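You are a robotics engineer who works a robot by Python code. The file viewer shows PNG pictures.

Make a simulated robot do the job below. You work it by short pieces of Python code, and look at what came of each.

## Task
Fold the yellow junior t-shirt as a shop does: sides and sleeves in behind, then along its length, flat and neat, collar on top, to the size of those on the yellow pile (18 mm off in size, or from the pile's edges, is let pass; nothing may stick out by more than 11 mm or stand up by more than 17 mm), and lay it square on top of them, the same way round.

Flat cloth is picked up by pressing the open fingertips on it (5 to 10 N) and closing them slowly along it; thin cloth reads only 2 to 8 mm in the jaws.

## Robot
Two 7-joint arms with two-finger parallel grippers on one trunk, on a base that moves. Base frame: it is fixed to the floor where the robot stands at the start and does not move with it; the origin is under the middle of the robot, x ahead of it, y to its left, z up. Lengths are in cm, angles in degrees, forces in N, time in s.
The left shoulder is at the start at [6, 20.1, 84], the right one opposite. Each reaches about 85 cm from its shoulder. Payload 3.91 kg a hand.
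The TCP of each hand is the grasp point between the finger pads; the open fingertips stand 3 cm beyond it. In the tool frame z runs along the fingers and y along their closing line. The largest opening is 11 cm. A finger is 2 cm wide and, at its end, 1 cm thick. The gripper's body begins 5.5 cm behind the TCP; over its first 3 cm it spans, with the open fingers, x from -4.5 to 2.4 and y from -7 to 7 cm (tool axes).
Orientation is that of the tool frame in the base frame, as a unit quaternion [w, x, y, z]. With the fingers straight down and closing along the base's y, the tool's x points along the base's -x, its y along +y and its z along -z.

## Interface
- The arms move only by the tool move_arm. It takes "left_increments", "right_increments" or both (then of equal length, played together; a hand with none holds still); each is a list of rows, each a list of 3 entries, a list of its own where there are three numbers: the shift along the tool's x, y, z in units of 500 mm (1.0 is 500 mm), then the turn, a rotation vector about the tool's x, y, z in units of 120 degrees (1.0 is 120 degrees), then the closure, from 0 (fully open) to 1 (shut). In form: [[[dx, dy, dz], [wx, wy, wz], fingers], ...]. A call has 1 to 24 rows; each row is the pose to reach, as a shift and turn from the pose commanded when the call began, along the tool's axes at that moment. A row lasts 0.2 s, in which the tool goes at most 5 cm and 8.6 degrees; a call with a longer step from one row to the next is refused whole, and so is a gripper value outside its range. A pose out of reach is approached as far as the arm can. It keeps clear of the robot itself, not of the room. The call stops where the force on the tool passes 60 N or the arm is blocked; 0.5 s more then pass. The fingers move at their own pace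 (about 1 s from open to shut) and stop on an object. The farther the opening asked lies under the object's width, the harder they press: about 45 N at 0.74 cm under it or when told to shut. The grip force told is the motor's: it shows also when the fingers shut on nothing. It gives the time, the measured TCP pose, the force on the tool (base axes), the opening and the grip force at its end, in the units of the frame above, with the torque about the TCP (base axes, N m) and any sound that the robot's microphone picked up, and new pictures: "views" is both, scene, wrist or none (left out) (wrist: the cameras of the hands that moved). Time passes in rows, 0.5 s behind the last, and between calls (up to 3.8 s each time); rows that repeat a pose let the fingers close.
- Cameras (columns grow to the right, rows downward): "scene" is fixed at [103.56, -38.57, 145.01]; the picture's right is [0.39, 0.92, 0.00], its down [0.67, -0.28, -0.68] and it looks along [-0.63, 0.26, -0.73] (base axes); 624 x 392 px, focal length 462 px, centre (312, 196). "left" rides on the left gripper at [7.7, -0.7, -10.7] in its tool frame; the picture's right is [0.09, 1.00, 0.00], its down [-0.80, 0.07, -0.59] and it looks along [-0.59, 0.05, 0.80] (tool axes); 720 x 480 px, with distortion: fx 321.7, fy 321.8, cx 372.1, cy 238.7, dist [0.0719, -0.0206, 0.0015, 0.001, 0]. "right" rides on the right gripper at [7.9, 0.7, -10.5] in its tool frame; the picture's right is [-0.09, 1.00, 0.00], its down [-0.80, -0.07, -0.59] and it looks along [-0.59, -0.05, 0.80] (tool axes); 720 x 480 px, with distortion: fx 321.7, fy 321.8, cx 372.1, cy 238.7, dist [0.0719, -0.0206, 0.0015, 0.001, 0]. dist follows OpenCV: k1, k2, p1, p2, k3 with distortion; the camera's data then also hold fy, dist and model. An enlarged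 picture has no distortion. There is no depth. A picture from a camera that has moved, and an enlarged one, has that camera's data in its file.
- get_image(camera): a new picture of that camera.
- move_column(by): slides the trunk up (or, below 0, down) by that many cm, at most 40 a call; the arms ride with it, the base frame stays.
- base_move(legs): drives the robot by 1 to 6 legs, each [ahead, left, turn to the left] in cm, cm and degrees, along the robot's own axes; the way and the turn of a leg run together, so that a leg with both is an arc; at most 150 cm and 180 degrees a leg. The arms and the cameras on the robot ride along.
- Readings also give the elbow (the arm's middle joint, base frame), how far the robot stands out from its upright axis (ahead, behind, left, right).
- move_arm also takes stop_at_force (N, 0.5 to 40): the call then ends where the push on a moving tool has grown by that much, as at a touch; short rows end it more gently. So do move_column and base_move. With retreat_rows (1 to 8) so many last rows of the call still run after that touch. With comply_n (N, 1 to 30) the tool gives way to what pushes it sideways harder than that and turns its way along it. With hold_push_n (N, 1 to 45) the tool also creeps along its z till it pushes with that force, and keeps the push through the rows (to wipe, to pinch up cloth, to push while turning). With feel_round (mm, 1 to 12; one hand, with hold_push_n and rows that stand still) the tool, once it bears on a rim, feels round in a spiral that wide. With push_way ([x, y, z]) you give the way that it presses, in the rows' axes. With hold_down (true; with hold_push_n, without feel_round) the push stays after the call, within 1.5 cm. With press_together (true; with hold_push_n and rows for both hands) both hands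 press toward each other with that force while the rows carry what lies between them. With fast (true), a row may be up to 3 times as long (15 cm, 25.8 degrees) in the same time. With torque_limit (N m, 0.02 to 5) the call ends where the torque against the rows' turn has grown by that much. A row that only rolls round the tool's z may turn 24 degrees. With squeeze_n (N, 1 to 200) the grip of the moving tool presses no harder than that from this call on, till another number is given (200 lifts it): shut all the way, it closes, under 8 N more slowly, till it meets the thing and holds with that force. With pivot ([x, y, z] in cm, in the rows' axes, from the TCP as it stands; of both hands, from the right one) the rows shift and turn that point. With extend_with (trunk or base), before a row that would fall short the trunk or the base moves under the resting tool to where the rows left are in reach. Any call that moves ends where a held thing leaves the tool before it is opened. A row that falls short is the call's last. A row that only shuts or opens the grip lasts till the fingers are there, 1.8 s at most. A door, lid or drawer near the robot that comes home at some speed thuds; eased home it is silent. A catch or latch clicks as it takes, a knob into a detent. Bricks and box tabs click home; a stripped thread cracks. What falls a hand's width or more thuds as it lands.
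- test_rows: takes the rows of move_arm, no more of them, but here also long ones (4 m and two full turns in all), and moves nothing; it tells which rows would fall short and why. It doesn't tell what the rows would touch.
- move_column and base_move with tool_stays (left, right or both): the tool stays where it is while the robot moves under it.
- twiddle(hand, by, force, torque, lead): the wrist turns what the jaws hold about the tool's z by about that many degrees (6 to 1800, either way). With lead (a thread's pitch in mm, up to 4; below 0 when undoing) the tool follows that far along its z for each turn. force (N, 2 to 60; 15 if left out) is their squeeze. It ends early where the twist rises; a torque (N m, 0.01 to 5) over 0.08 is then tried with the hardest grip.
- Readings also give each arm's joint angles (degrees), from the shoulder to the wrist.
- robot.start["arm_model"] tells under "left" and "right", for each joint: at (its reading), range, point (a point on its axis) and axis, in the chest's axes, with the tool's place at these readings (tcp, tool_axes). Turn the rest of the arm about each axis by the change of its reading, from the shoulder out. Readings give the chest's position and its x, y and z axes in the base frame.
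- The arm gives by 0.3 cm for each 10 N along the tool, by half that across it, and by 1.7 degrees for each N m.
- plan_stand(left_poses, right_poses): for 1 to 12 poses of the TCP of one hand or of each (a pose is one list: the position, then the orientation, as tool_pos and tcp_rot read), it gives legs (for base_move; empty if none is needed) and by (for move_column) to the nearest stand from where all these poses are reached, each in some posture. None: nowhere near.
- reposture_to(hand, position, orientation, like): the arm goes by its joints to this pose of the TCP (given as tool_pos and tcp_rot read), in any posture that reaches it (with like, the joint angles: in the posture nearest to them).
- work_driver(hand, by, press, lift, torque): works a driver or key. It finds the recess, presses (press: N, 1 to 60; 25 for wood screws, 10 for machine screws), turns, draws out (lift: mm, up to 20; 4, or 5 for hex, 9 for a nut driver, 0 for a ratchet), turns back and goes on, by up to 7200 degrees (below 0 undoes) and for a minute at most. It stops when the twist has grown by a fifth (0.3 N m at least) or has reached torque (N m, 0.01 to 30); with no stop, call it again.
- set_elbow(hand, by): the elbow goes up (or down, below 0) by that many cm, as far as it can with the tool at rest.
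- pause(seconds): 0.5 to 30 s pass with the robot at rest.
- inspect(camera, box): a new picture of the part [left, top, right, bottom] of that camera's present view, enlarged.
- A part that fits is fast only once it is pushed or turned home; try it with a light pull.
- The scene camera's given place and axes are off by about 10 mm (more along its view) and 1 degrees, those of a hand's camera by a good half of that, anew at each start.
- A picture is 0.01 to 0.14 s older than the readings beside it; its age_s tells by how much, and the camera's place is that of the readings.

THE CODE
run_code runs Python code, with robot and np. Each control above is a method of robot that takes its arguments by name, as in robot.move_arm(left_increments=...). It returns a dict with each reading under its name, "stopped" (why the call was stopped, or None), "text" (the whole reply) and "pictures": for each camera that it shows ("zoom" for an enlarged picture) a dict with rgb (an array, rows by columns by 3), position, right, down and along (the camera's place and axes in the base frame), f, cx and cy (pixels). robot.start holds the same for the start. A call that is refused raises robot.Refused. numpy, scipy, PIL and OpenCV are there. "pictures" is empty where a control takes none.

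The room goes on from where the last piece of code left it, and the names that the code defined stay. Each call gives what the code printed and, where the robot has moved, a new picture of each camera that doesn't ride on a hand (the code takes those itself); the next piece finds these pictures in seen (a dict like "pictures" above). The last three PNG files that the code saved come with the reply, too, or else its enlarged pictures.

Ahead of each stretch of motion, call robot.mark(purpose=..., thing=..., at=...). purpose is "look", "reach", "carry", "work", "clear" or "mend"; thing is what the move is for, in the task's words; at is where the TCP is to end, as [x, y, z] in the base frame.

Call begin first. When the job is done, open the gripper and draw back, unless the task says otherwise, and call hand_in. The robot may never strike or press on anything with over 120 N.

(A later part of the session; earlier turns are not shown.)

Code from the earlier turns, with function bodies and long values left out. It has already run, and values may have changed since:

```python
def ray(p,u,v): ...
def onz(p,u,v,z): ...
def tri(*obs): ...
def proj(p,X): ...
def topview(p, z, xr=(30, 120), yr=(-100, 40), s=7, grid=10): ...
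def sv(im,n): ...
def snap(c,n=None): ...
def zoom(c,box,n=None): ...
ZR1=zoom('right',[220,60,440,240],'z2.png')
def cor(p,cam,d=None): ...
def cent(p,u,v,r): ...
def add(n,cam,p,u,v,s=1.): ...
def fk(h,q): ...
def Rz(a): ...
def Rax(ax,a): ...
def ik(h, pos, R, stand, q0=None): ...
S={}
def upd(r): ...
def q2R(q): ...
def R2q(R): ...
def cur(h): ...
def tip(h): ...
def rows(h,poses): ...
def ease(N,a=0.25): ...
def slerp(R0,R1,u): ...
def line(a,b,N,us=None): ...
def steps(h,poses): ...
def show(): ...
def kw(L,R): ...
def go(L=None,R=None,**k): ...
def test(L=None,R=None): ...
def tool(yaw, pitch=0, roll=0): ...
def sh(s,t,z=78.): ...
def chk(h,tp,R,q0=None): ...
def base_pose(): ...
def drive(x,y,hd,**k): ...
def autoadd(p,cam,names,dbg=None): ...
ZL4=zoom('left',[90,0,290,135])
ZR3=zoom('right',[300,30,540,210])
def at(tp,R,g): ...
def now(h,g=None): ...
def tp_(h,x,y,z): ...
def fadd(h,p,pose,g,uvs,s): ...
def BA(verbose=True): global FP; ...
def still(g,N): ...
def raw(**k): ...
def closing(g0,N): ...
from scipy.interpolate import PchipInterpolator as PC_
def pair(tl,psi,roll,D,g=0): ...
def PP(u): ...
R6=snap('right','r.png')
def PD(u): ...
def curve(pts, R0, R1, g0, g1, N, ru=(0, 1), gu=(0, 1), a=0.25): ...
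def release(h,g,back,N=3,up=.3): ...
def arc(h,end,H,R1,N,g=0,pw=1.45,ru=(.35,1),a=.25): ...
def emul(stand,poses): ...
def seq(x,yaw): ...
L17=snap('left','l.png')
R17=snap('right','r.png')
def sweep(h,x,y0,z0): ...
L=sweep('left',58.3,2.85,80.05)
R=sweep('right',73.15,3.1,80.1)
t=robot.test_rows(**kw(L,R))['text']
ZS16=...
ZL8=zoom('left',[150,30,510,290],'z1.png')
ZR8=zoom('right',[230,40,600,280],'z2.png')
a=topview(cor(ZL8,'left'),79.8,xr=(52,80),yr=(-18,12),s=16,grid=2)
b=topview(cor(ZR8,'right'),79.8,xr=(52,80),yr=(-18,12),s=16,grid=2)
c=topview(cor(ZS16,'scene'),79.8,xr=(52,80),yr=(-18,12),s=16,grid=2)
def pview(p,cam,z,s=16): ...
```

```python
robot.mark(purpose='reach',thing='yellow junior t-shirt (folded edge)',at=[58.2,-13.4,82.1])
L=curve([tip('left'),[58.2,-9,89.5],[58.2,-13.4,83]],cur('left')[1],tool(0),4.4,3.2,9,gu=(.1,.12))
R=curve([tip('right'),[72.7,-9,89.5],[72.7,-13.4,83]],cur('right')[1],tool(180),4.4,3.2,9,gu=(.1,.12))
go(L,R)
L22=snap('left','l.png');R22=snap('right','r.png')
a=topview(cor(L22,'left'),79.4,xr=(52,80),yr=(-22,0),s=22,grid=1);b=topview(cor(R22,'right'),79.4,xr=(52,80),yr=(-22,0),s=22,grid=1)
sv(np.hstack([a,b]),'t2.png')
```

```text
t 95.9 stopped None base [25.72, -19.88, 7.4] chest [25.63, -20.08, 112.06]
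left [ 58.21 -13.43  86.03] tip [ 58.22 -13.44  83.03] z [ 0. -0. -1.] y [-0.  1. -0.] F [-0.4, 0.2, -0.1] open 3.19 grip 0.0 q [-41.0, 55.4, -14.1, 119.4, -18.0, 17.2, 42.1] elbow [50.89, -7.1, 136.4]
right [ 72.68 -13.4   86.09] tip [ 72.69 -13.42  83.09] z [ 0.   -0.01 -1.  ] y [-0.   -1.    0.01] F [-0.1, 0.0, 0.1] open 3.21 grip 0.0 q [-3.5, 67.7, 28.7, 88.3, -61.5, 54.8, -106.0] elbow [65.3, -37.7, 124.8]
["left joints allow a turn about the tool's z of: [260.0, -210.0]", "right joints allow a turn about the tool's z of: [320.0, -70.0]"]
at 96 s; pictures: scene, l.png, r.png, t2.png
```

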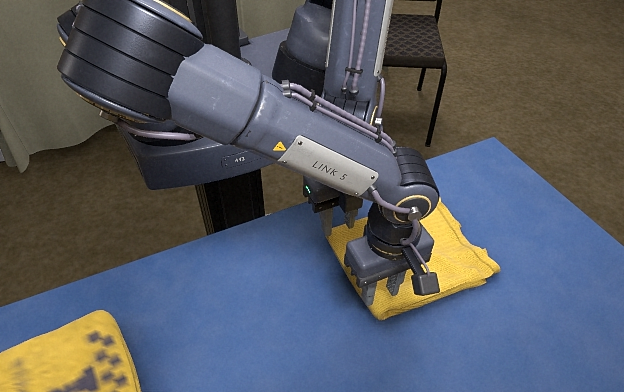

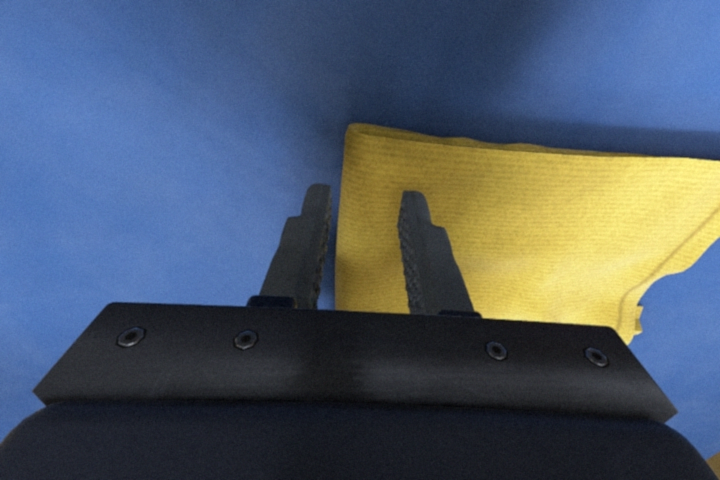

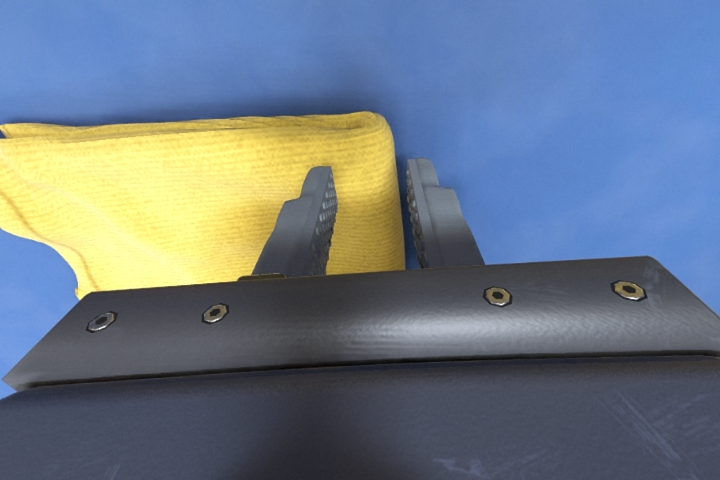

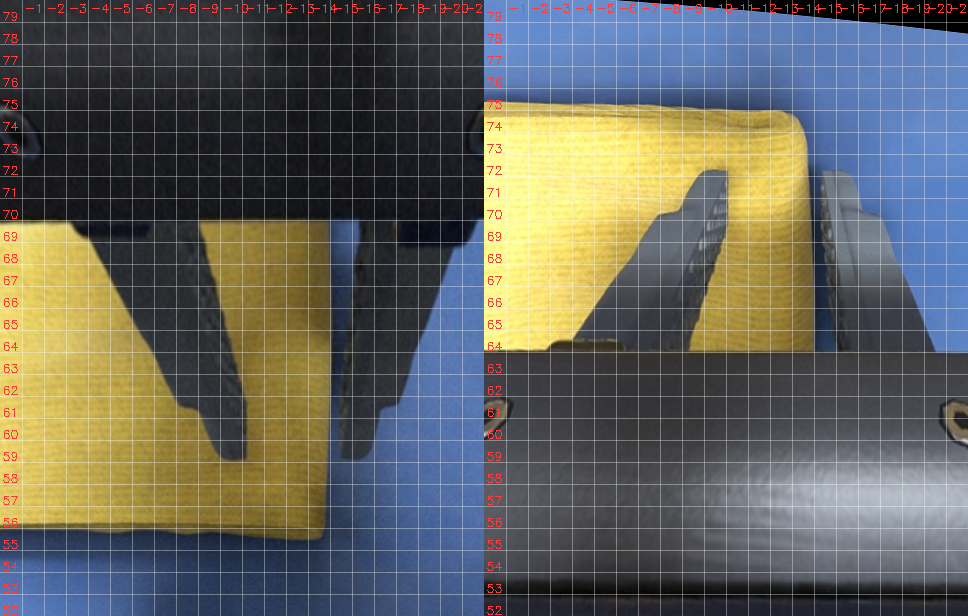

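```python
go(line(now('left',3.2),at([58.1,-13.3,80.0],tool(0),3.2),4),line(now('right',3.2),at([72.7,-13.15,80.0],tool(180),3.2),4))
raw(left_increments=still(3.2,6),right_increments=still(3.2,6),hold_push_n=6)
ZL9=zoom('left',[270,100,490,250],'z1.png');ZR9=zoom('right',[260,80,480,230],'z2.png')
```

```text
t 97.2 stopped None base [25.72, -19.88, 7.4] chest [25.64, -20.08, 112.06]
left [ 58.15 -13.31  82.99] tip [ 58.14 -13.3   79.99] z [-0.  0. -1.] y [0. 1. 0.] F [-0.5, 0.1, -0.1] open 3.19 grip 0.1 q [-40.3, 61.2, -14.9, 117.9, -18.2, 13.3, 42.3] elbow [52.7, -8.7, 134.0]
right [ 72.67 -13.11  83.01] tip [ 72.68 -13.1   80.01] z [ 0.  0. -1.] y [-0. -1. -0.] F [0.0, 0.2, 0.4] open 3.21 grip 0.0 q [-3.6, 71.4, 26.7, 87.0, -63.6, 51.6, -105.0] elbow [65.9, -36.9, 122.9]
["left joints allow a turn about the tool's z of: [260.0, -210.0]", "right joints allow a turn about the tool's z of: [280.0, -70.0]"]
t 99.0 stopped None base [25.72, -19.88, 7.4] chest [25.63, -20.09, 112.06]
left [ 58.11 -13.31  81.98] tip [ 58.1  -13.29  78.98] z [-0.    0.01 -1.  ] y [0.   1.   0.01] F [0.4, -0.3, 2.7] open 3.19 grip 0.1 q [-40.1, 63.1, -15.1, 117.4, -18.2, 11.9, 42.4] elbow [53.2, -9.2, 133.1]
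right [ 72.64 -13.14  82.05] tip [ 72.65 -13.12  79.05] z [ 0.    0.01 -1.  ] y [-0.   -1.   -0.01] F [-0.3, 0.3, 1.8] open 3.21 grip 0.2 q [-3.6, 72.5, 26.0, 86.7, -64.3, 50.6, -104.7] elbow [66.1, -36.6, 122.3]
at 99 s; pictures: scene, z1.png, z2.png
```

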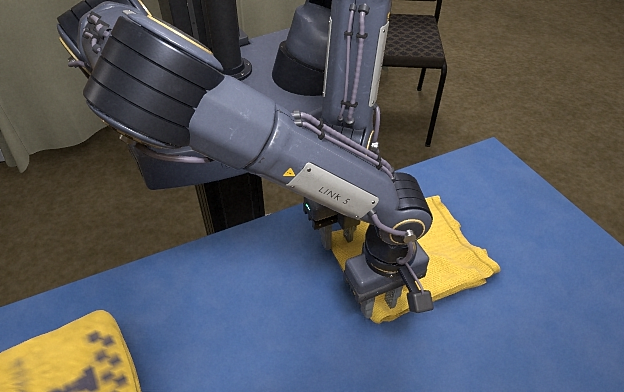

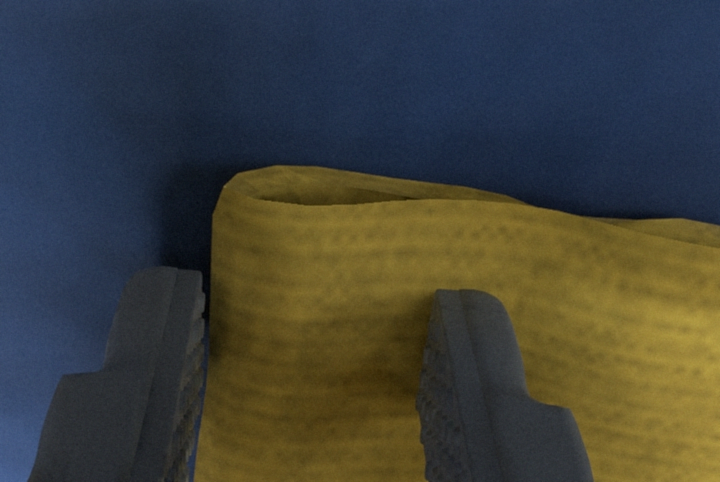

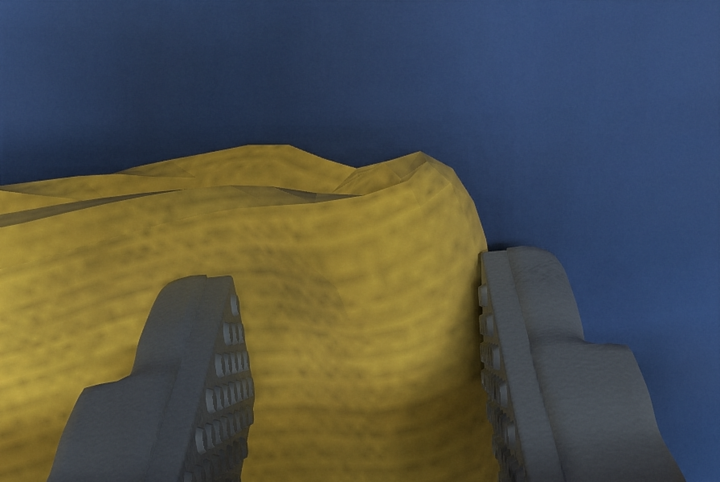

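```python
robot.mark(purpose='work',thing='yellow junior t-shirt (folded edge)',at=S['left_tool_pos'])
c=still(3.2,3)+closing(3.2,7)+still(0,1)
raw(left_increments=c,right_increments=c,hold_push_n=6)
ZL10=zoom('left',[270,100,490,250],'z1.png');ZR10=zoom('right',[260,80,480,230],'z2.png');ZS17=zoom('scene',[300,200,510,335],'z3.png')
```

```text
t 101.1 stopped stopped in row 5 (left hand): the held thing left the tool; the commanded pose is now the measured one base [25.72, -19.88, 7.4] chest [25.6, -20.1, 112.05]
left [ 58.13 -13.26  81.97] tip [ 58.12 -13.24  78.97] z [-0.    0.01 -1.  ] y [0.   1.   0.01] F [-0.4, -0.3, 4.5] open 2.2 grip 1.6 q [-40.1, 63.1, -15.2, 117.3, -18.2, 12.0, 42.3] elbow [53.2, -9.2, 133.1]
right [ 72.66 -13.04  81.96] tip [ 72.65 -13.02  78.96] z [-0.    0.01 -1.  ] y [-0.   -1.   -0.01] F [-0.3, -0.1, 2.7] open 2.19 grip 1.9 q [-3.4, 72.7, 26.2, 86.3, -64.0, 50.6, -105.2] elbow [66.1, -36.7, 122.2]
['stopped in row 5 (left hand): the held thing left the tool; the commanded pose is now the measured one']
at 102 s; pictures: scene, z1.png, z2.png, z3.png
```

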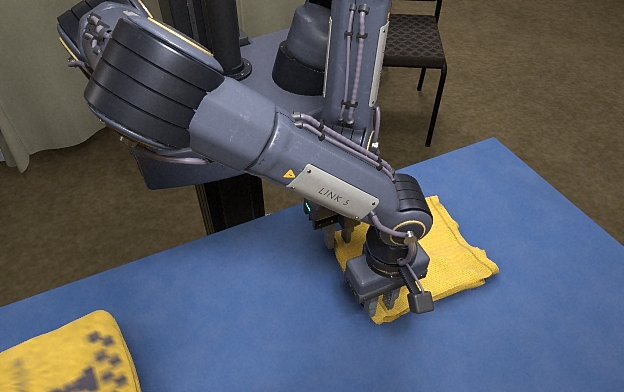

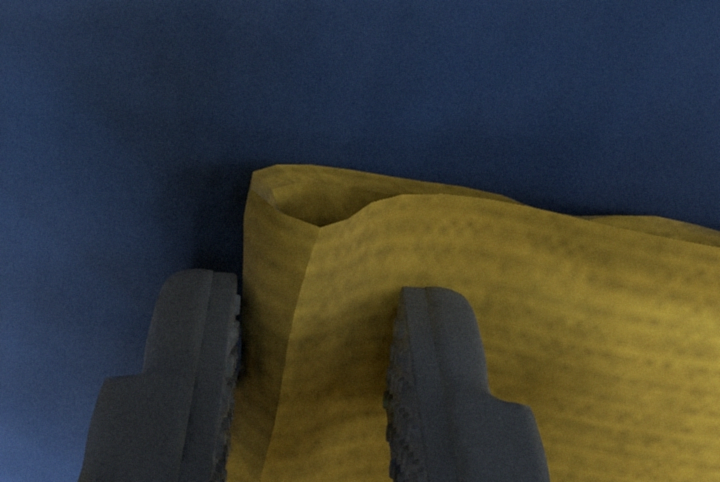

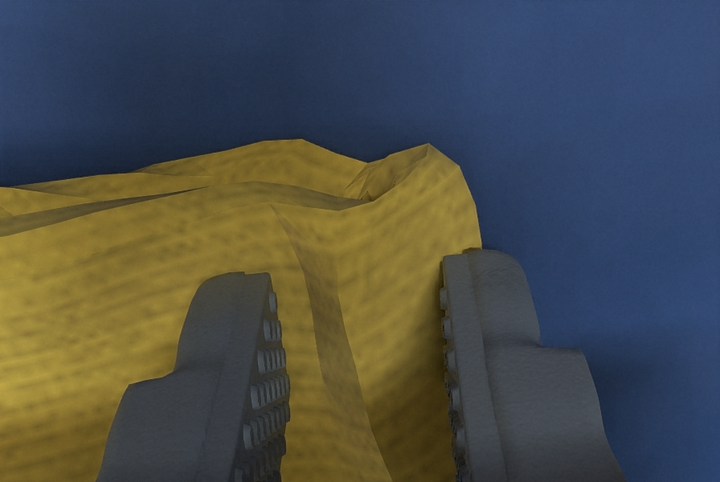

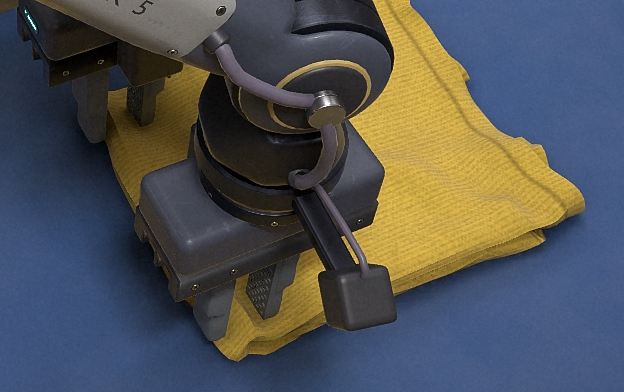

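```python
c=closing(2.2,5)+still(0,1)
raw(left_increments=c,right_increments=c,hold_push_n=6)
ZL11=zoom('left',[270,100,490,250],'z1.png');ZR11=zoom('right',[260,80,480,230],'z2.png');ZS18=zoom('scene',[300,200,510,335],'z3.png')
```

```text
t 108.5 stopped None base [25.72, -19.88, 7.4] chest [25.58, -20.11, 112.06]
left [ 58.18 -13.28  81.96] tip [ 58.17 -13.25  78.96] z [-0.    0.01 -1.  ] y [0.   1.   0.01] F [-0.5, -0.3, 5.6] open 0.74 grip 15.6 q [-40.3, 63.2, -15.3, 117.1, -18.1, 12.3, 42.3] elbow [53.2, -9.3, 133.1]
right [ 72.69 -13.15  81.92] tip [ 72.68 -13.13  78.92] z [-0.    0.01 -1.  ] y [-0.   -1.   -0.01] F [-0.6, -0.9, 6.3] open 0.36 grip 44.7 q [-3.4, 72.7, 26.0, 86.3, -63.9, 50.5, -105.3] elbow [66.1, -36.7, 122.2]
at 109 s; pictures: scene, z1.png, z2.png, z3.png
```

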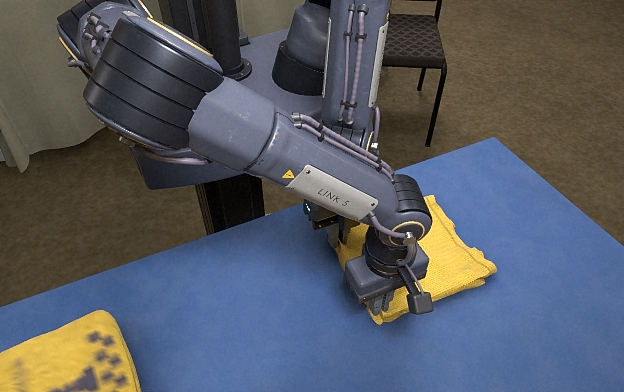

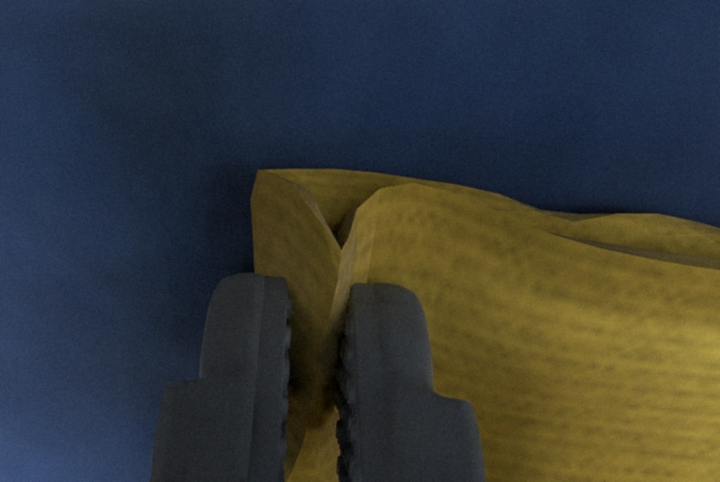

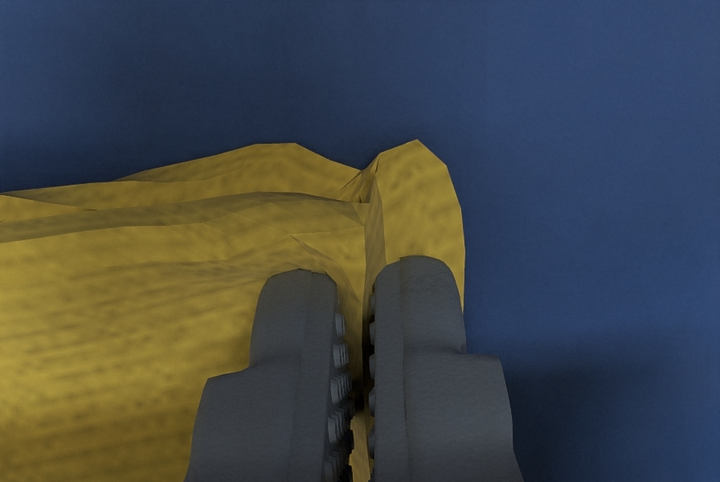

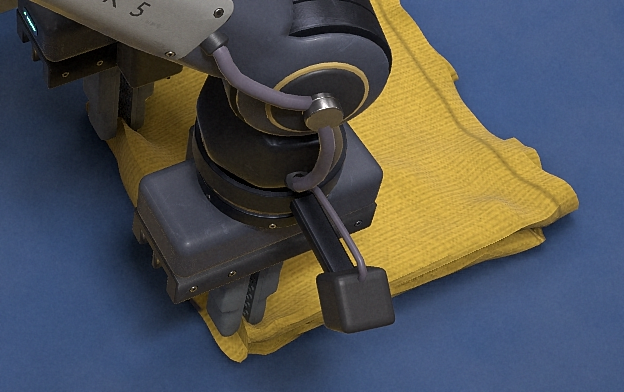

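```python
robot.mark(purpose='carry',thing='folded yellow junior t-shirt',at=[60,-52,88])
tl,tr=tip('left'),tip('right')
L=curve([tl,tl+[0,0,3],tl+[0,1,11]],tool(0),tool(0),0,0,9,a=.35);R=curve([tr,tr+[0.05,0,3],tr+[0.1,1,11]],tool(180),tool(180),0,0,9,a=.35)
go(L,R)
L23=snap('left','l.png');R23=snap('right','r.png');ZS19=zoom('scene',[270,170,510,335],'z3.png')
```

```text
t 112.1 stopped None base [25.72, -19.88, 7.4] chest [25.62, -20.07, 112.06]
left [ 58.17 -12.22  92.71] tip [ 58.17 -12.22  89.71] z [ 0.  0. -1.] y [0. 1. 0.] F [0.0, 0.3, -0.8] open 0.7 grip 13.2 q [-41.8, 42.5, -13.6, 121.2, -17.0, 28.5, 39.0] elbow [46.3, -2.8, 140.7]
right [ 72.77 -12.09  92.64] tip [ 72.78 -12.1   89.64] z [ 0. -0. -1.] y [-0. -1.  0.] F [-0.5, 0.0, -0.2] open 0.34 grip 44.8 q [-6.0, 61.6, 32.0, 87.0, -55.3, 61.4, -108.6] elbow [63.6, -38.0, 128.2]
["left joints allow a turn about the tool's z of: [250.0, -210.0]", "right joints allow a turn about the tool's z of: [340.0, -70.0]"]
at 112 s; pictures: scene, l.png, r.png, z3.png
```

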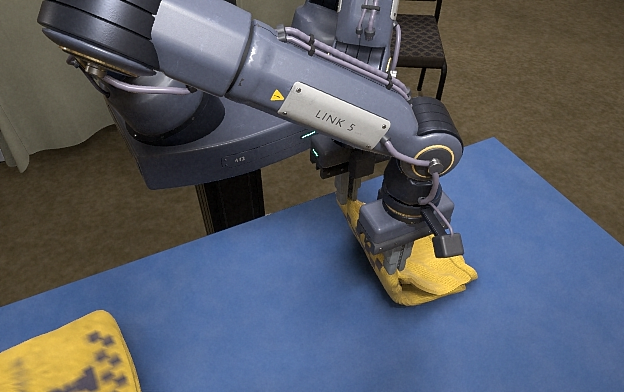

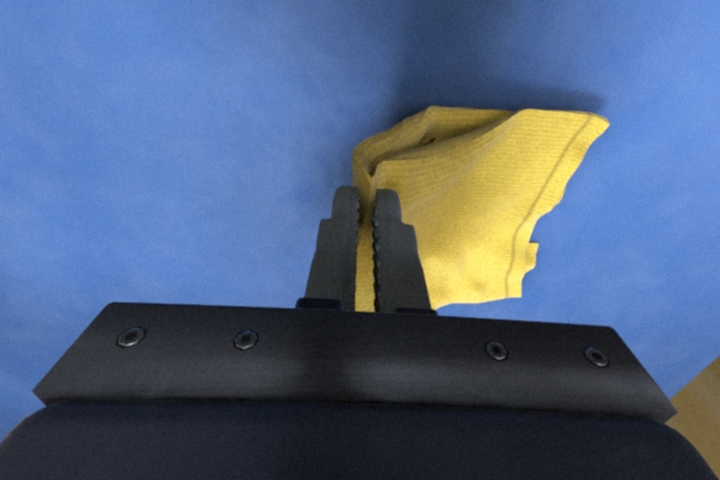

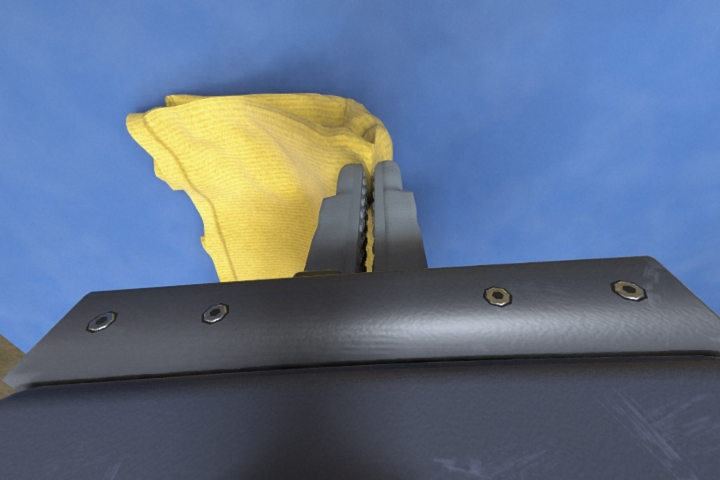

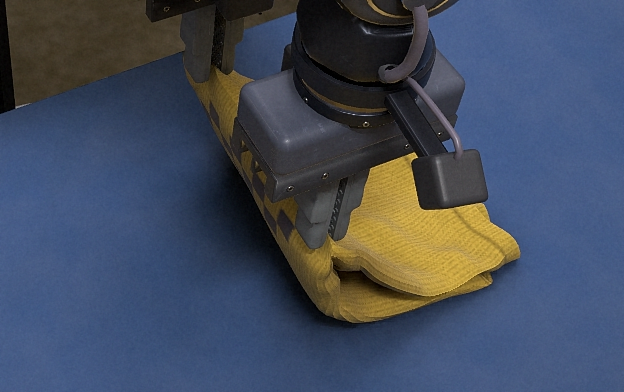

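```python
print('drape',[onz(cor(scene0,'scene'),u,v,0) for u,v in[(25,172),(100,130),(195,110)]])
D2=np.linalg.norm((tip('left')-tip('right'))[:2]);print(D2)
def duo(c,psi,roll=0,g=0,D=None):
    D=D2 if D is None else D
    d=np.array([np.cos(np.radians(psi)),np.sin(np.radians(psi)),0]);Rr=Rax(d,roll);c=np.array(c,float)
    return at(c-d*D/2,Rr@tool(psi),g),at(c+d*D/2,Rr@tool(psi+180),g)
def duopath(K,N,a=.25,g=0):
    K=np.array(K,float);d=np.r_[0,np.cumsum(np.linalg.norm(np.diff(K[:,:3],axis=0),axis=1))];f=PC_(d/d[-1],K)
    ps=[duo(v[:3],v[3],v[4],g) for v in f(np.minimum(ease(N,a),1))]
    return [p[0] for p in ps],[p[1] for p in ps]
c0=(tip('left')+tip('right'))/2
L,R=duopath([[*c0,.5,0],[65.6,-11.5,98,.5,0],[66.5,-13,106.5,1.5,0],[69,-21,110.3,4.5,0],[71.5,-32,110.8,7.5,0]],22)
t=robot.test_rows(**kw(L,R))['text'];print(t,steps('left',L),steps('right',R))
if t.startswith('every row'):
    go(L,R)
    L24=snap('left','l.png');R24=snap('right','r.png')
```

```text
drape [array([-89.01, -96.2 ,   0.  ]), array([-107.62,  -61.75,    0.  ]), array([-105.67,  -14.13,    0.  ])]
14.606464562229215
every row is in reach (np.float64(2.4703122176315855), np.float64(0.7771273402105341)) (np.float64(2.320873157881872), np.float64(0.7771273402105412))
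t 117.7 stopped None base [25.72, -19.88, 7.4] chest [25.62, -20.18, 112.04]
left [ 64.18 -32.83 113.91] tip [ 64.19 -32.85 110.91] z [ 0.   -0.01 -1.  ] y [-0.13  0.99 -0.01] F [-0.2, 0.3, -0.5] open 0.7 grip 13.5 q [-58.2, 48.0, -6.3, 69.8, -7.3, 78.2, 55.8] elbow [43.4, -9.8, 140.6]
right [ 78.76 -31.12 113.83] tip [ 78.75 -31.11 110.83] z [-0.  0. -1.] y [ 0.13 -0.99 -0.  ] F [-0.5, -0.4, -0.3] open 0.34 grip 45.2 q [15.3, 35.4, 44.6, 78.0, -41.9, 86.8, -147.6] elbow [54.6, -51.0, 136.2]
["left joints allow a turn about the tool's z of: [250.0, -150.0]", "right joints allow a turn about the tool's z of: [30.0, -30.0]"]
at 119 s; pictures: scene, l.png, r.png
```

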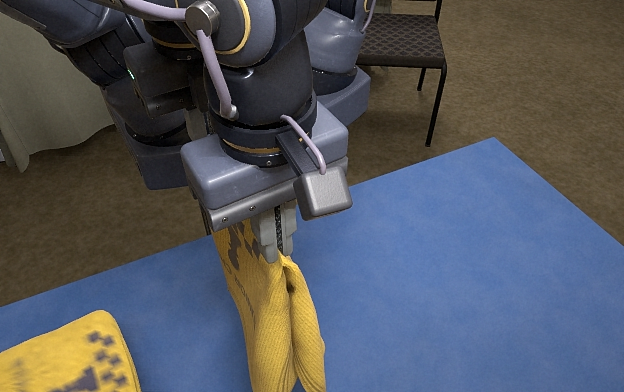

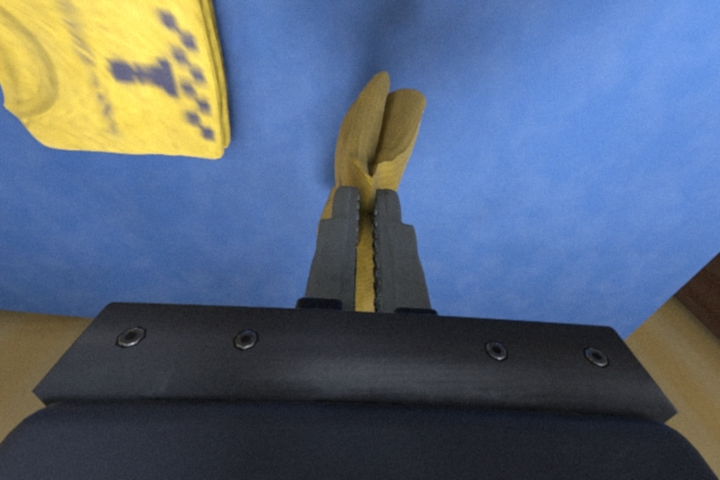

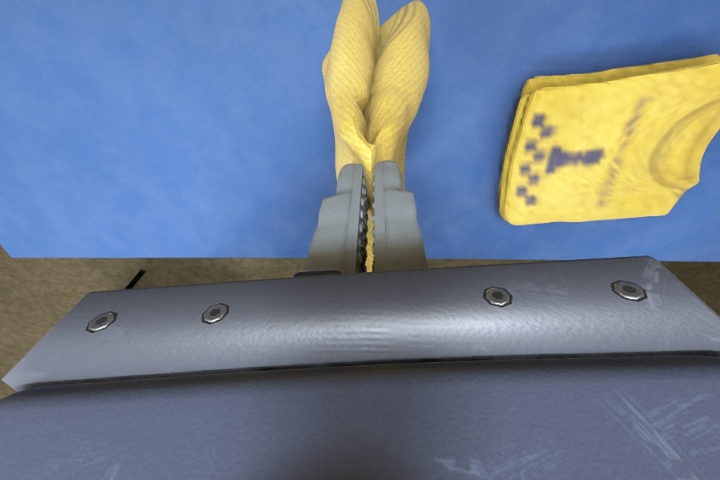

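```python
ZR12=zoom('right',[250,0,520,180],'z1.png');ZL12=zoom('left',[270,50,490,200],'z2.png');ZS20=zoom('scene',[170,220,420,392],'z3.png')
c=cor(R24,'right');print(c['position'])
for z in (105,100,95,90,87): print(z,onz(c,355,0,z),onz(c,415,2,z),onz(c,323,62,z),onz(c,430,50,z))
c=cor(L24,'left');print(c['position'])
for z in (105,100,95,90,87): print(z,onz(c,385,71,z),onz(c,415,90,z))
c=cor(scene0,'scene')
for x in (80,82,84,86):
    print(x,[ (lambda o,d:o+d*(x-o[0])/d[0])(*ray(c,u,v)) for u,v in[(285,262),(272,330),(270,391),(315,391)]])
```

```text
[ 85.64 -31.03 124.2 ]
105 [ 85.33 -30.02 105.  ] [ 85.34 -32.84 105.  ] [ 82.75 -28.35 105.  ] [ 83.46 -33.84 105.  ]
100 [ 85.24 -29.75 100.  ] [ 85.26 -33.31 100.  ] [ 81.99 -27.65 100.  ] [ 82.9  -34.57 100.  ]
95 [ 85.16 -29.49  95.  ] [ 85.19 -33.79  95.  ] [ 81.24 -26.95  95.  ] [ 82.33 -35.3   95.  ]
90 [ 85.08 -29.22  90.  ] [ 85.11 -34.26  90.  ] [ 80.48 -26.25  90.  ] [ 81.76 -36.03  90.  ]
87 [ 85.03 -29.07  87.  ] [ 85.06 -34.54  87.  ] [ 80.03 -25.84  87.  ] [ 81.42 -36.47  87.  ]
[ 56.39 -34.44 124.32]
105 [ 59.31 -32.9  105.  ] [ 59.84 -31.05 105.  ]
100 [ 60.07 -32.5  100.  ] [ 60.74 -30.17 100.  ]
95 [ 60.82 -32.1   95.  ] [ 61.63 -29.3   95.  ]
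90 [ 61.58 -31.7   90.  ] [ 62.53 -28.42  90.  ]
87 [ 62.03 -31.46  87.  ] [ 63.07 -27.9   87.  ]
80 [array([ 80.  , -30.51, 110.33]), array([ 80.  , -32.43,  99.27]), array([ 80.  , -33.65,  84.06]), array([ 80.  , -27.3 ,  77.51])]
82 [array([ 82.  , -31.16, 113.24]), array([ 82.  , -32.92, 103.13]), array([ 82.  , -34.03,  89.23]), array([ 82.  , -28.22,  83.25])]
84 [array([ 84.  , -31.81, 116.15]), array([ 84.  , -33.4 , 106.99]), array([ 84.  , -34.41,  94.4 ]), array([ 84.  , -29.15,  88.98])]
86 [array([ 86.  , -32.46, 119.06]), array([ 86.  , -33.89, 110.85]), array([ 86.  , -34.79,  99.57]), array([ 86.  , -30.08,  94.72])]
at 119 s; pictures: z1.png, z2.png, z3.png
```

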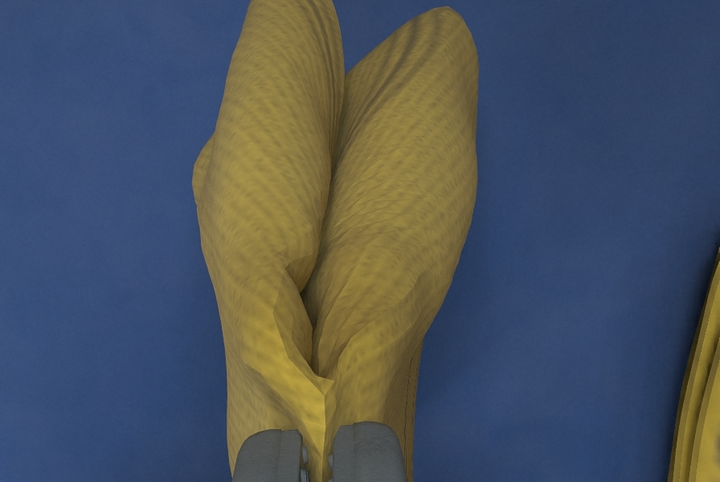

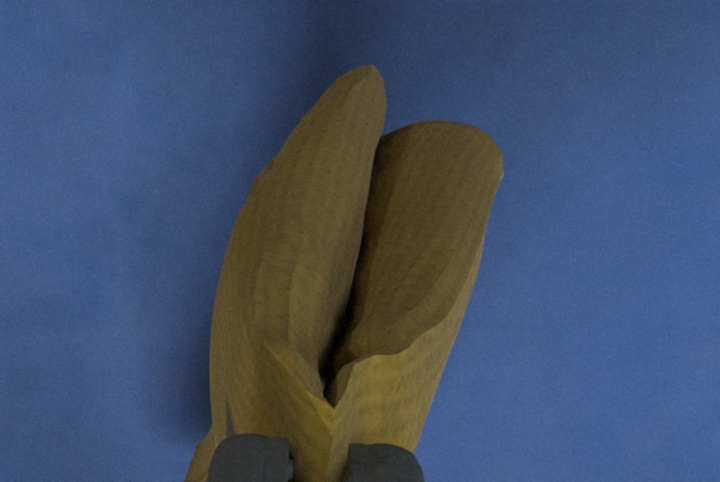

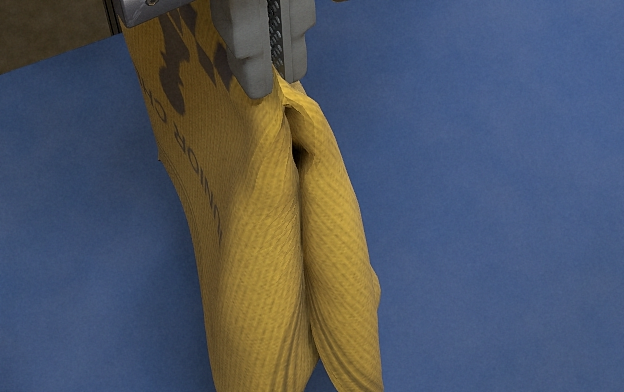

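```python
c0=(tip('left')+tip('right'))/2
L,R=duopath([[*c0,7.5,0],[68.5,-12,109,3,0],[66,7,104.5,0,0]],16,a=.3)
L2_,R2_=duopath([[66,7,104.5,0,0],[66,3,101,0,-2],[66,-6,92.5,0,-8],[66,-14,85,0,-15],[66,-19,80.6,0,-20]],18,a=.2)
print(L2_[-1][1][:,2])
print(robot.test_rows(**kw(L[1::2]+L2_[1::2],R[1::2]+R2_[1::2]))['text'],steps('left',L))
```

```text
[ 0.   -0.34 -0.94]
every row is in reach (np.float64(3.2860059425108084), np.float64(0.7278497944983727))
at 119 s; pictures: scene
```

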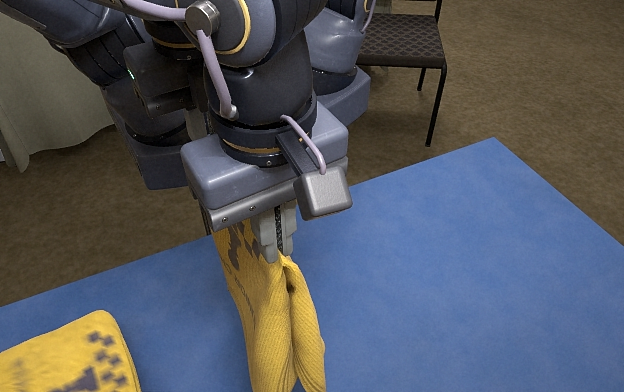

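```python
robot.mark(purpose='mend',thing='yellow junior t-shirt (sagged far flap)',at=[58.7,-20,83.4])
L2_,R2_=duopath([[66,7,104.5,0,0],[66,3,101,0,2],[66,-6,92.5,0,8],[66,-14,85,0,15],[66,-19,80.6,0,20]],18,a=.2)
t=robot.test_rows(**kw(L[1::2]+L2_[1::2],R[1::2]+R2_[1::2]))['text'];print(t)
if t.startswith('every row'):
    go(L,R)
    L25=snap('left','l.png');R25=snap('right','r.png');ZS21=zoom('scene',[380,120,624,330],'z3.png')
```

```text
every row is in reach
t 122.9 stopped None base [25.72, -19.88, 7.4] chest [25.58, -19.94, 112.15]
left [ 58.7    7.01 107.67] tip [ 58.69   7.03 104.67] z [-0.    0.01 -1.  ] y [0.   1.   0.01] F [-0.4, 0.4, -0.6] open 0.7 grip 13.5 q [-25.4, 8.7, -20.5, 116.2, -20.4, 59.1, 8.6] elbow [32.0, 10.6, 144.3]
right [ 73.04   7.06 107.42] tip [ 73.06   7.04 104.42] z [ 0.01 -0.01 -1.  ] y [ 0.01 -1.    0.01] F [-0.4, 0.0, -0.3] open 0.34 grip 44.8 q [-35.4, 76.4, 36.1, 32.6, -48.0, 93.5, -117.8] elbow [58.5, -20.8, 126.2]
["left joints allow a turn about the tool's z of: [180.0, -170.0]", "right joints allow a turn about the tool's z of: [300.0, -50.0]"]
at 123 s; pictures: scene, l.png, r.png, z3.png
```

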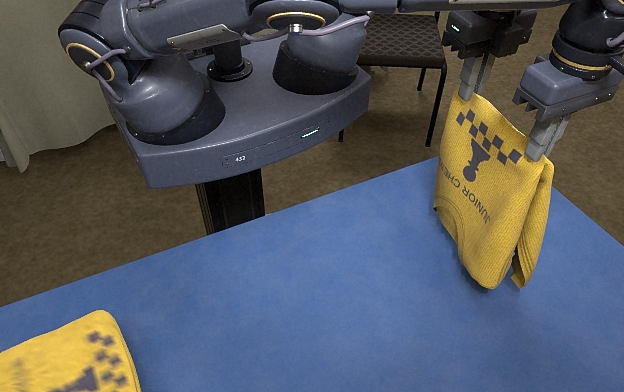

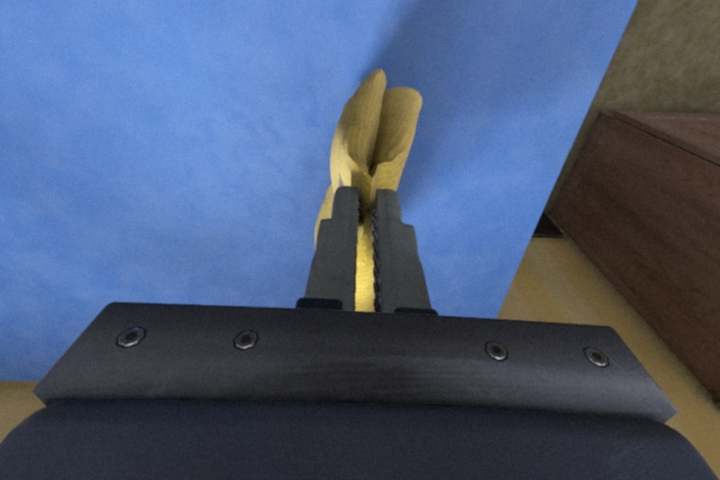

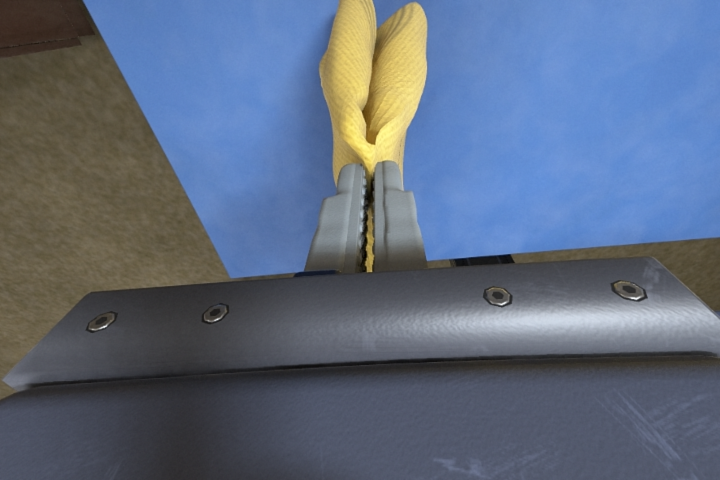

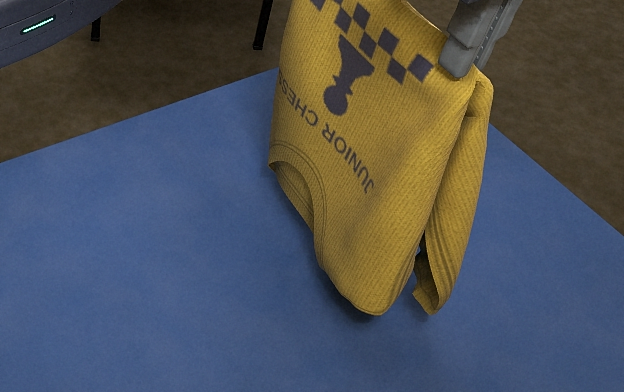

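```python
go(L2_,R2_)
L26=snap('left','l.png');R26=snap('right','r.png');ZS22=zoom('scene',[290,170,520,350],'z3.png')
```

```text
t 128.2 stopped None base [25.72, -19.88, 7.4] chest [25.63, -20.18, 112.09]
left [ 58.7  -20.06  83.43] tip [ 58.7  -19.05  80.6 ] z [-0.    0.34 -0.94] y [-0.    0.94  0.34] F [-0.4, 0.3, 0.0] open 0.68 grip 13.0 q [-58.3, 72.0, -15.8, 100.5, -18.7, 39.1, 59.3] elbow [48.3, -19.0, 131.3]
right [ 73.07 -19.94  83.32] tip [ 73.08 -18.91  80.5 ] z [ 0.    0.34 -0.94] y [-0.01 -0.94 -0.34] F [0.2, -0.6, 0.6] open 0.34 grip 45.6 q [18.4, 64.2, 31.4, 100.0, -62.2, 32.0, -119.4] elbow [64.5, -49.4, 122.6]
["left joints allow a turn about the tool's z of: [260.0, -160.0]", "right joints allow a turn about the tool's z of: [360.0, -60.0]"]
at 130 s; pictures: scene, l.png, r.png, z3.png
```

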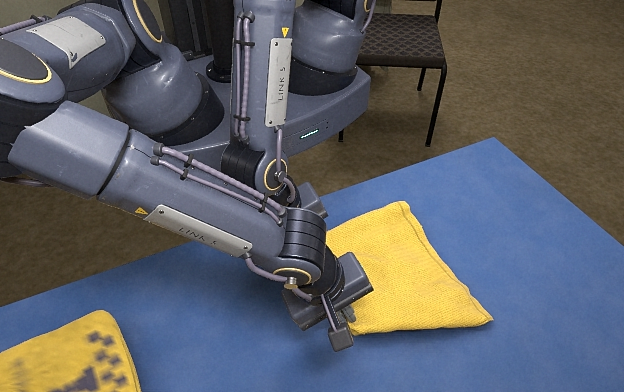

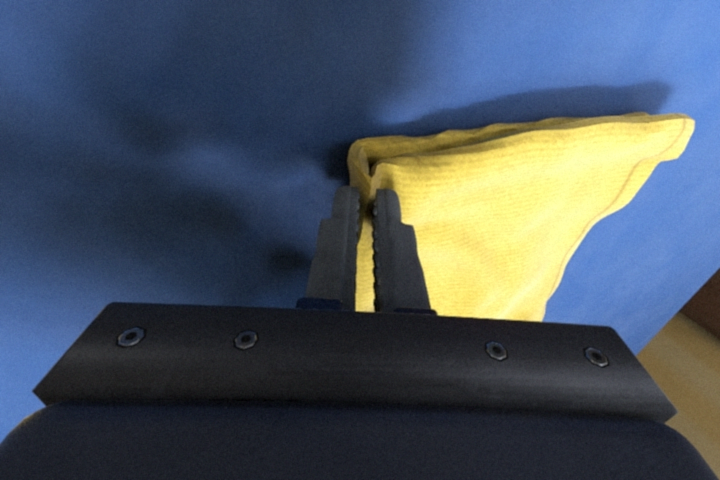

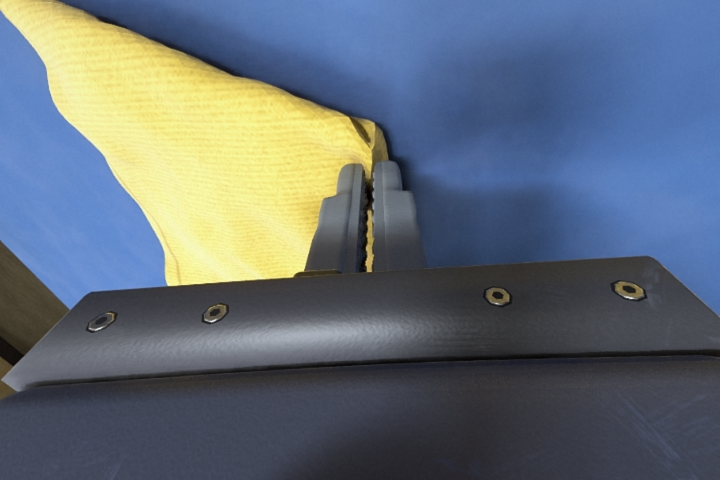

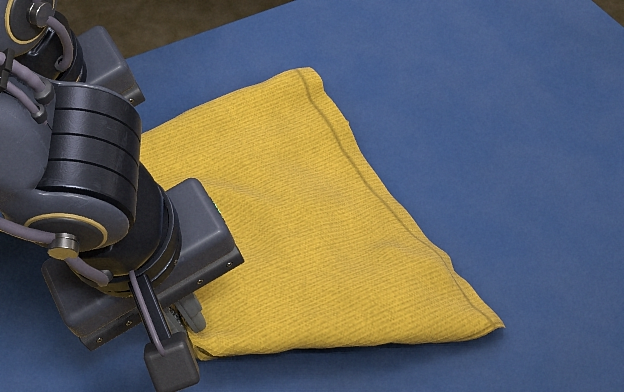

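```python
L,tl=release('left',2.6,[0,-1.4,3.2]);R,tr=release('right',2.6,[0,-1.4,3.2])
L=[L[0]]+L;R=[R[0]]+R
L+=curve([tl,tl+[0,1,5],[58.5,-10,93],[58,-1,91]],cur('left')[1],tool(0),2.6,3.2,12,gu=(.1,.12),a=.2)
R+=curve([tr,tr+[0,1,5],[74.5,-10,93],[76,-1,91]],cur('right')[1],tool(180),2.6,3.2,12,gu=(.1,.12),a=.2)
t=robot.test_rows(**kw(L,R))['text'];print(t,steps('left',L),steps('right',R))
if t.startswith('every row'):
    go(L,R)
    L27=snap('left','l.png');R27=snap('right','r.png');ZS23=zoom('scene',[290,170,520,350])
    a=topview(cor(L27,'left'),79.6,xr=(50,86),yr=(-24,10),s=14,grid=2);b=topview(cor(R27,'right'),79.6,xr=(50,86),yr=(-24,10),s=14,grid=2);c=topview(cor(ZS23,'scene'),79.6,xr=(50,86),yr=(-24,10),s=14,grid=2)
    sv(np.hstack([a,b,c]),'t2.png')
```

```text
every row is in reach (np.float64(2.8946412085926285), np.float64(1.9076904072155838)) (np.float64(2.9082862266230944), np.float64(1.9520823957397273))
t 135.8 stopped None base [25.72, -19.88, 7.4] chest [25.62, -20.0, 112.05]
left [58.1  -1.09 94.05] tip [58.09 -1.07 91.05] z [-0.    0.01 -1.  ] y [0.   1.   0.01] F [-0.3, 0.2, -0.1] open 3.17 grip 0.1 q [-27.7, 31.7, -17.9, 126.4, -22.3, 29.3, 24.3] elbow [44.0, 4.8, 141.9]
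right [76.02 -1.07 94.05] tip [76.01 -1.05 91.05] z [-0.    0.01 -1.  ] y [ 0.01 -1.   -0.01] F [-0.2, -0.4, 0.3] open 3.25 grip 0.1 q [-18.4, 74.9, 33.7, 59.1, -52.2, 72.4, -114.1] elbow [63.8, -28.6, 123.9]
["left joints allow a turn about the tool's z of: [230.0, -230.0]", "right joints allow a turn about the tool's z of: [330.0, -60.0]"]
at 136 s; pictures: scene, l.png, r.png, t2.png
```

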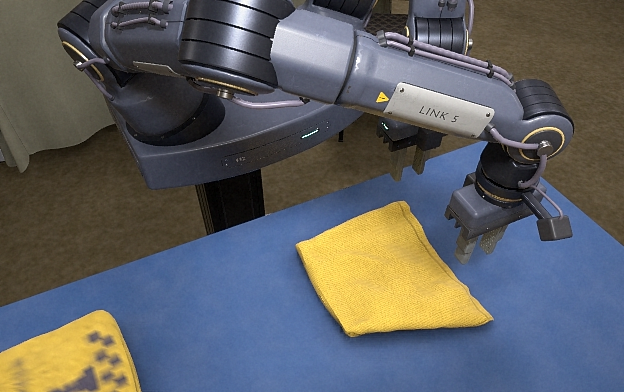

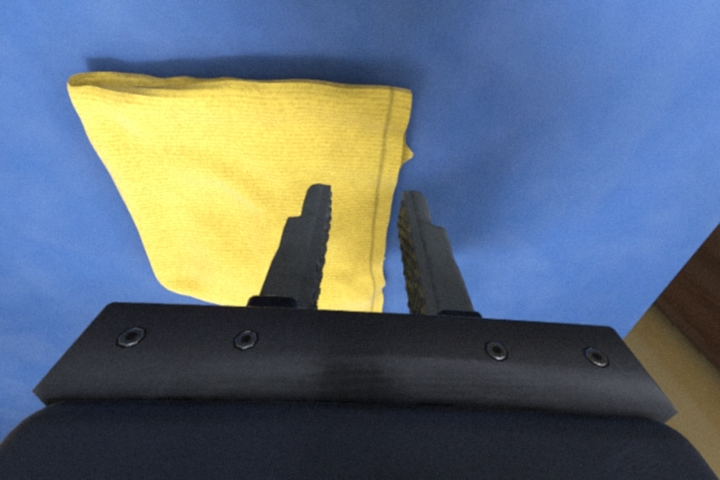

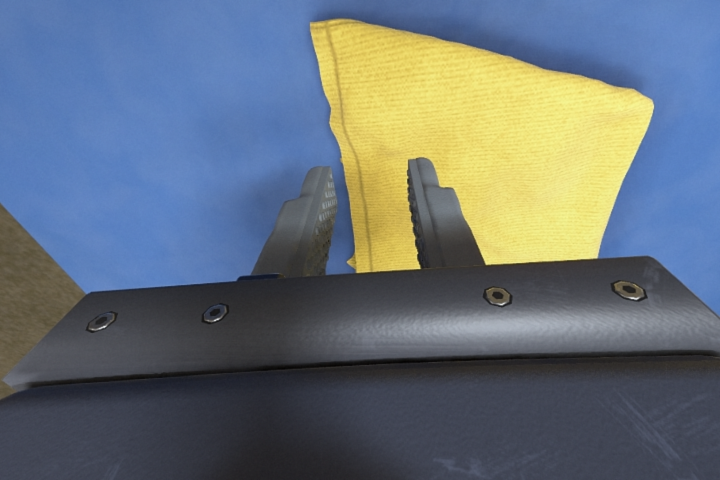

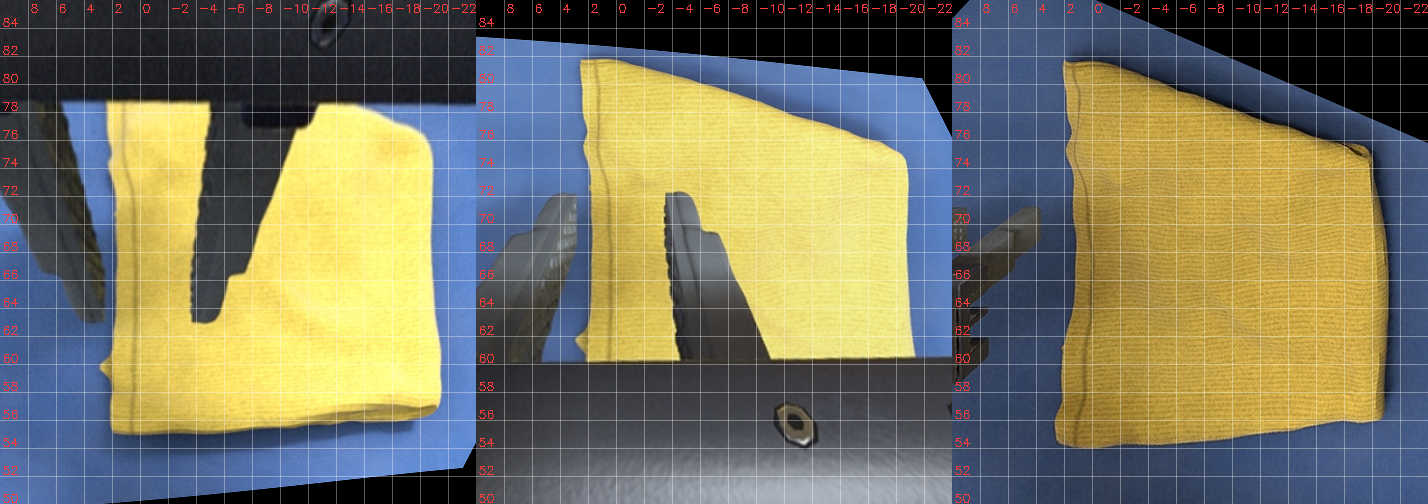

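```python
robot.mark(purpose='mend',thing='yellow junior t-shirt (open the length fold)',at=[57.5,-0.3,82])
go(line(now('left',3.3),at([57.5,-0.3,80.0],tool(0),3.3),6),line(now('right',3.3),at([79.7,0.0,79.6],tool(180),3.3),6))
raw(left_increments=still(3.3,8),right_increments=still(3.3,8),hold_push_n=6)
ZL13=zoom('left',[250,90,510,263],'z1.png');ZR13=zoom('right',[250,70,510,243],'z2.png')
```

```text
t 137.3 stopped None base [25.72, -19.88, 7.4] chest [25.66, -19.99, 112.0]
left [57.46 -0.37 82.97] tip [57.45 -0.39 79.97] z [-0.   -0.01 -1.  ] y [ 0.    1.   -0.01] F [-0.3, 0.2, 0.1] open 3.17 grip 0.3 q [-22.1, 53.1, -21.2, 125.6, -24.5, 6.8, 25.3] elbow [53.9, 1.3, 134.6]
right [79.64 -0.04 82.57] tip [79.63 -0.05 79.57] z [-0. -0. -1.] y [ 0. -1.  0.] F [-0.4, 0.1, -0.2] open 3.25 grip 0.2 q [-18.1, 91.6, 31.2, 42.2, -55.6, 68.5, -121.2] elbow [64.5, -24.9, 114.7]
["left joints allow a turn about the tool's z of: [240.0, -240.0]", "right joints allow a turn about the tool's z of: [310.0, -50.0]"]
t 139.3 stopped None base [25.72, -19.88, 7.4] chest [25.6, -20.01, 112.01]
left [57.47 -0.34 81.94] tip [57.47 -0.36 78.94] z [-0.   -0.01 -1.  ] y [ 0.    1.   -0.01] F [-0.8, 0.2, 2.1] open 3.17 grip 0.1 q [-21.6, 55.3, -21.3, 124.9, -24.4, 5.2, 25.3] elbow [54.7, 1.1, 133.6]
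right [79.7  -0.05 81.38] tip [79.69 -0.06 78.38] z [-0. -0. -1.] y [ 0. -1.  0.] F [-0.9, -0.2, 5.9] open 3.25 grip 0.1 q [-18.1, 93.2, 30.8, 40.7, -55.7, 67.9, -121.7] elbow [64.4, -24.6, 113.9]
at 140 s; pictures: scene, z1.png, z2.png
```

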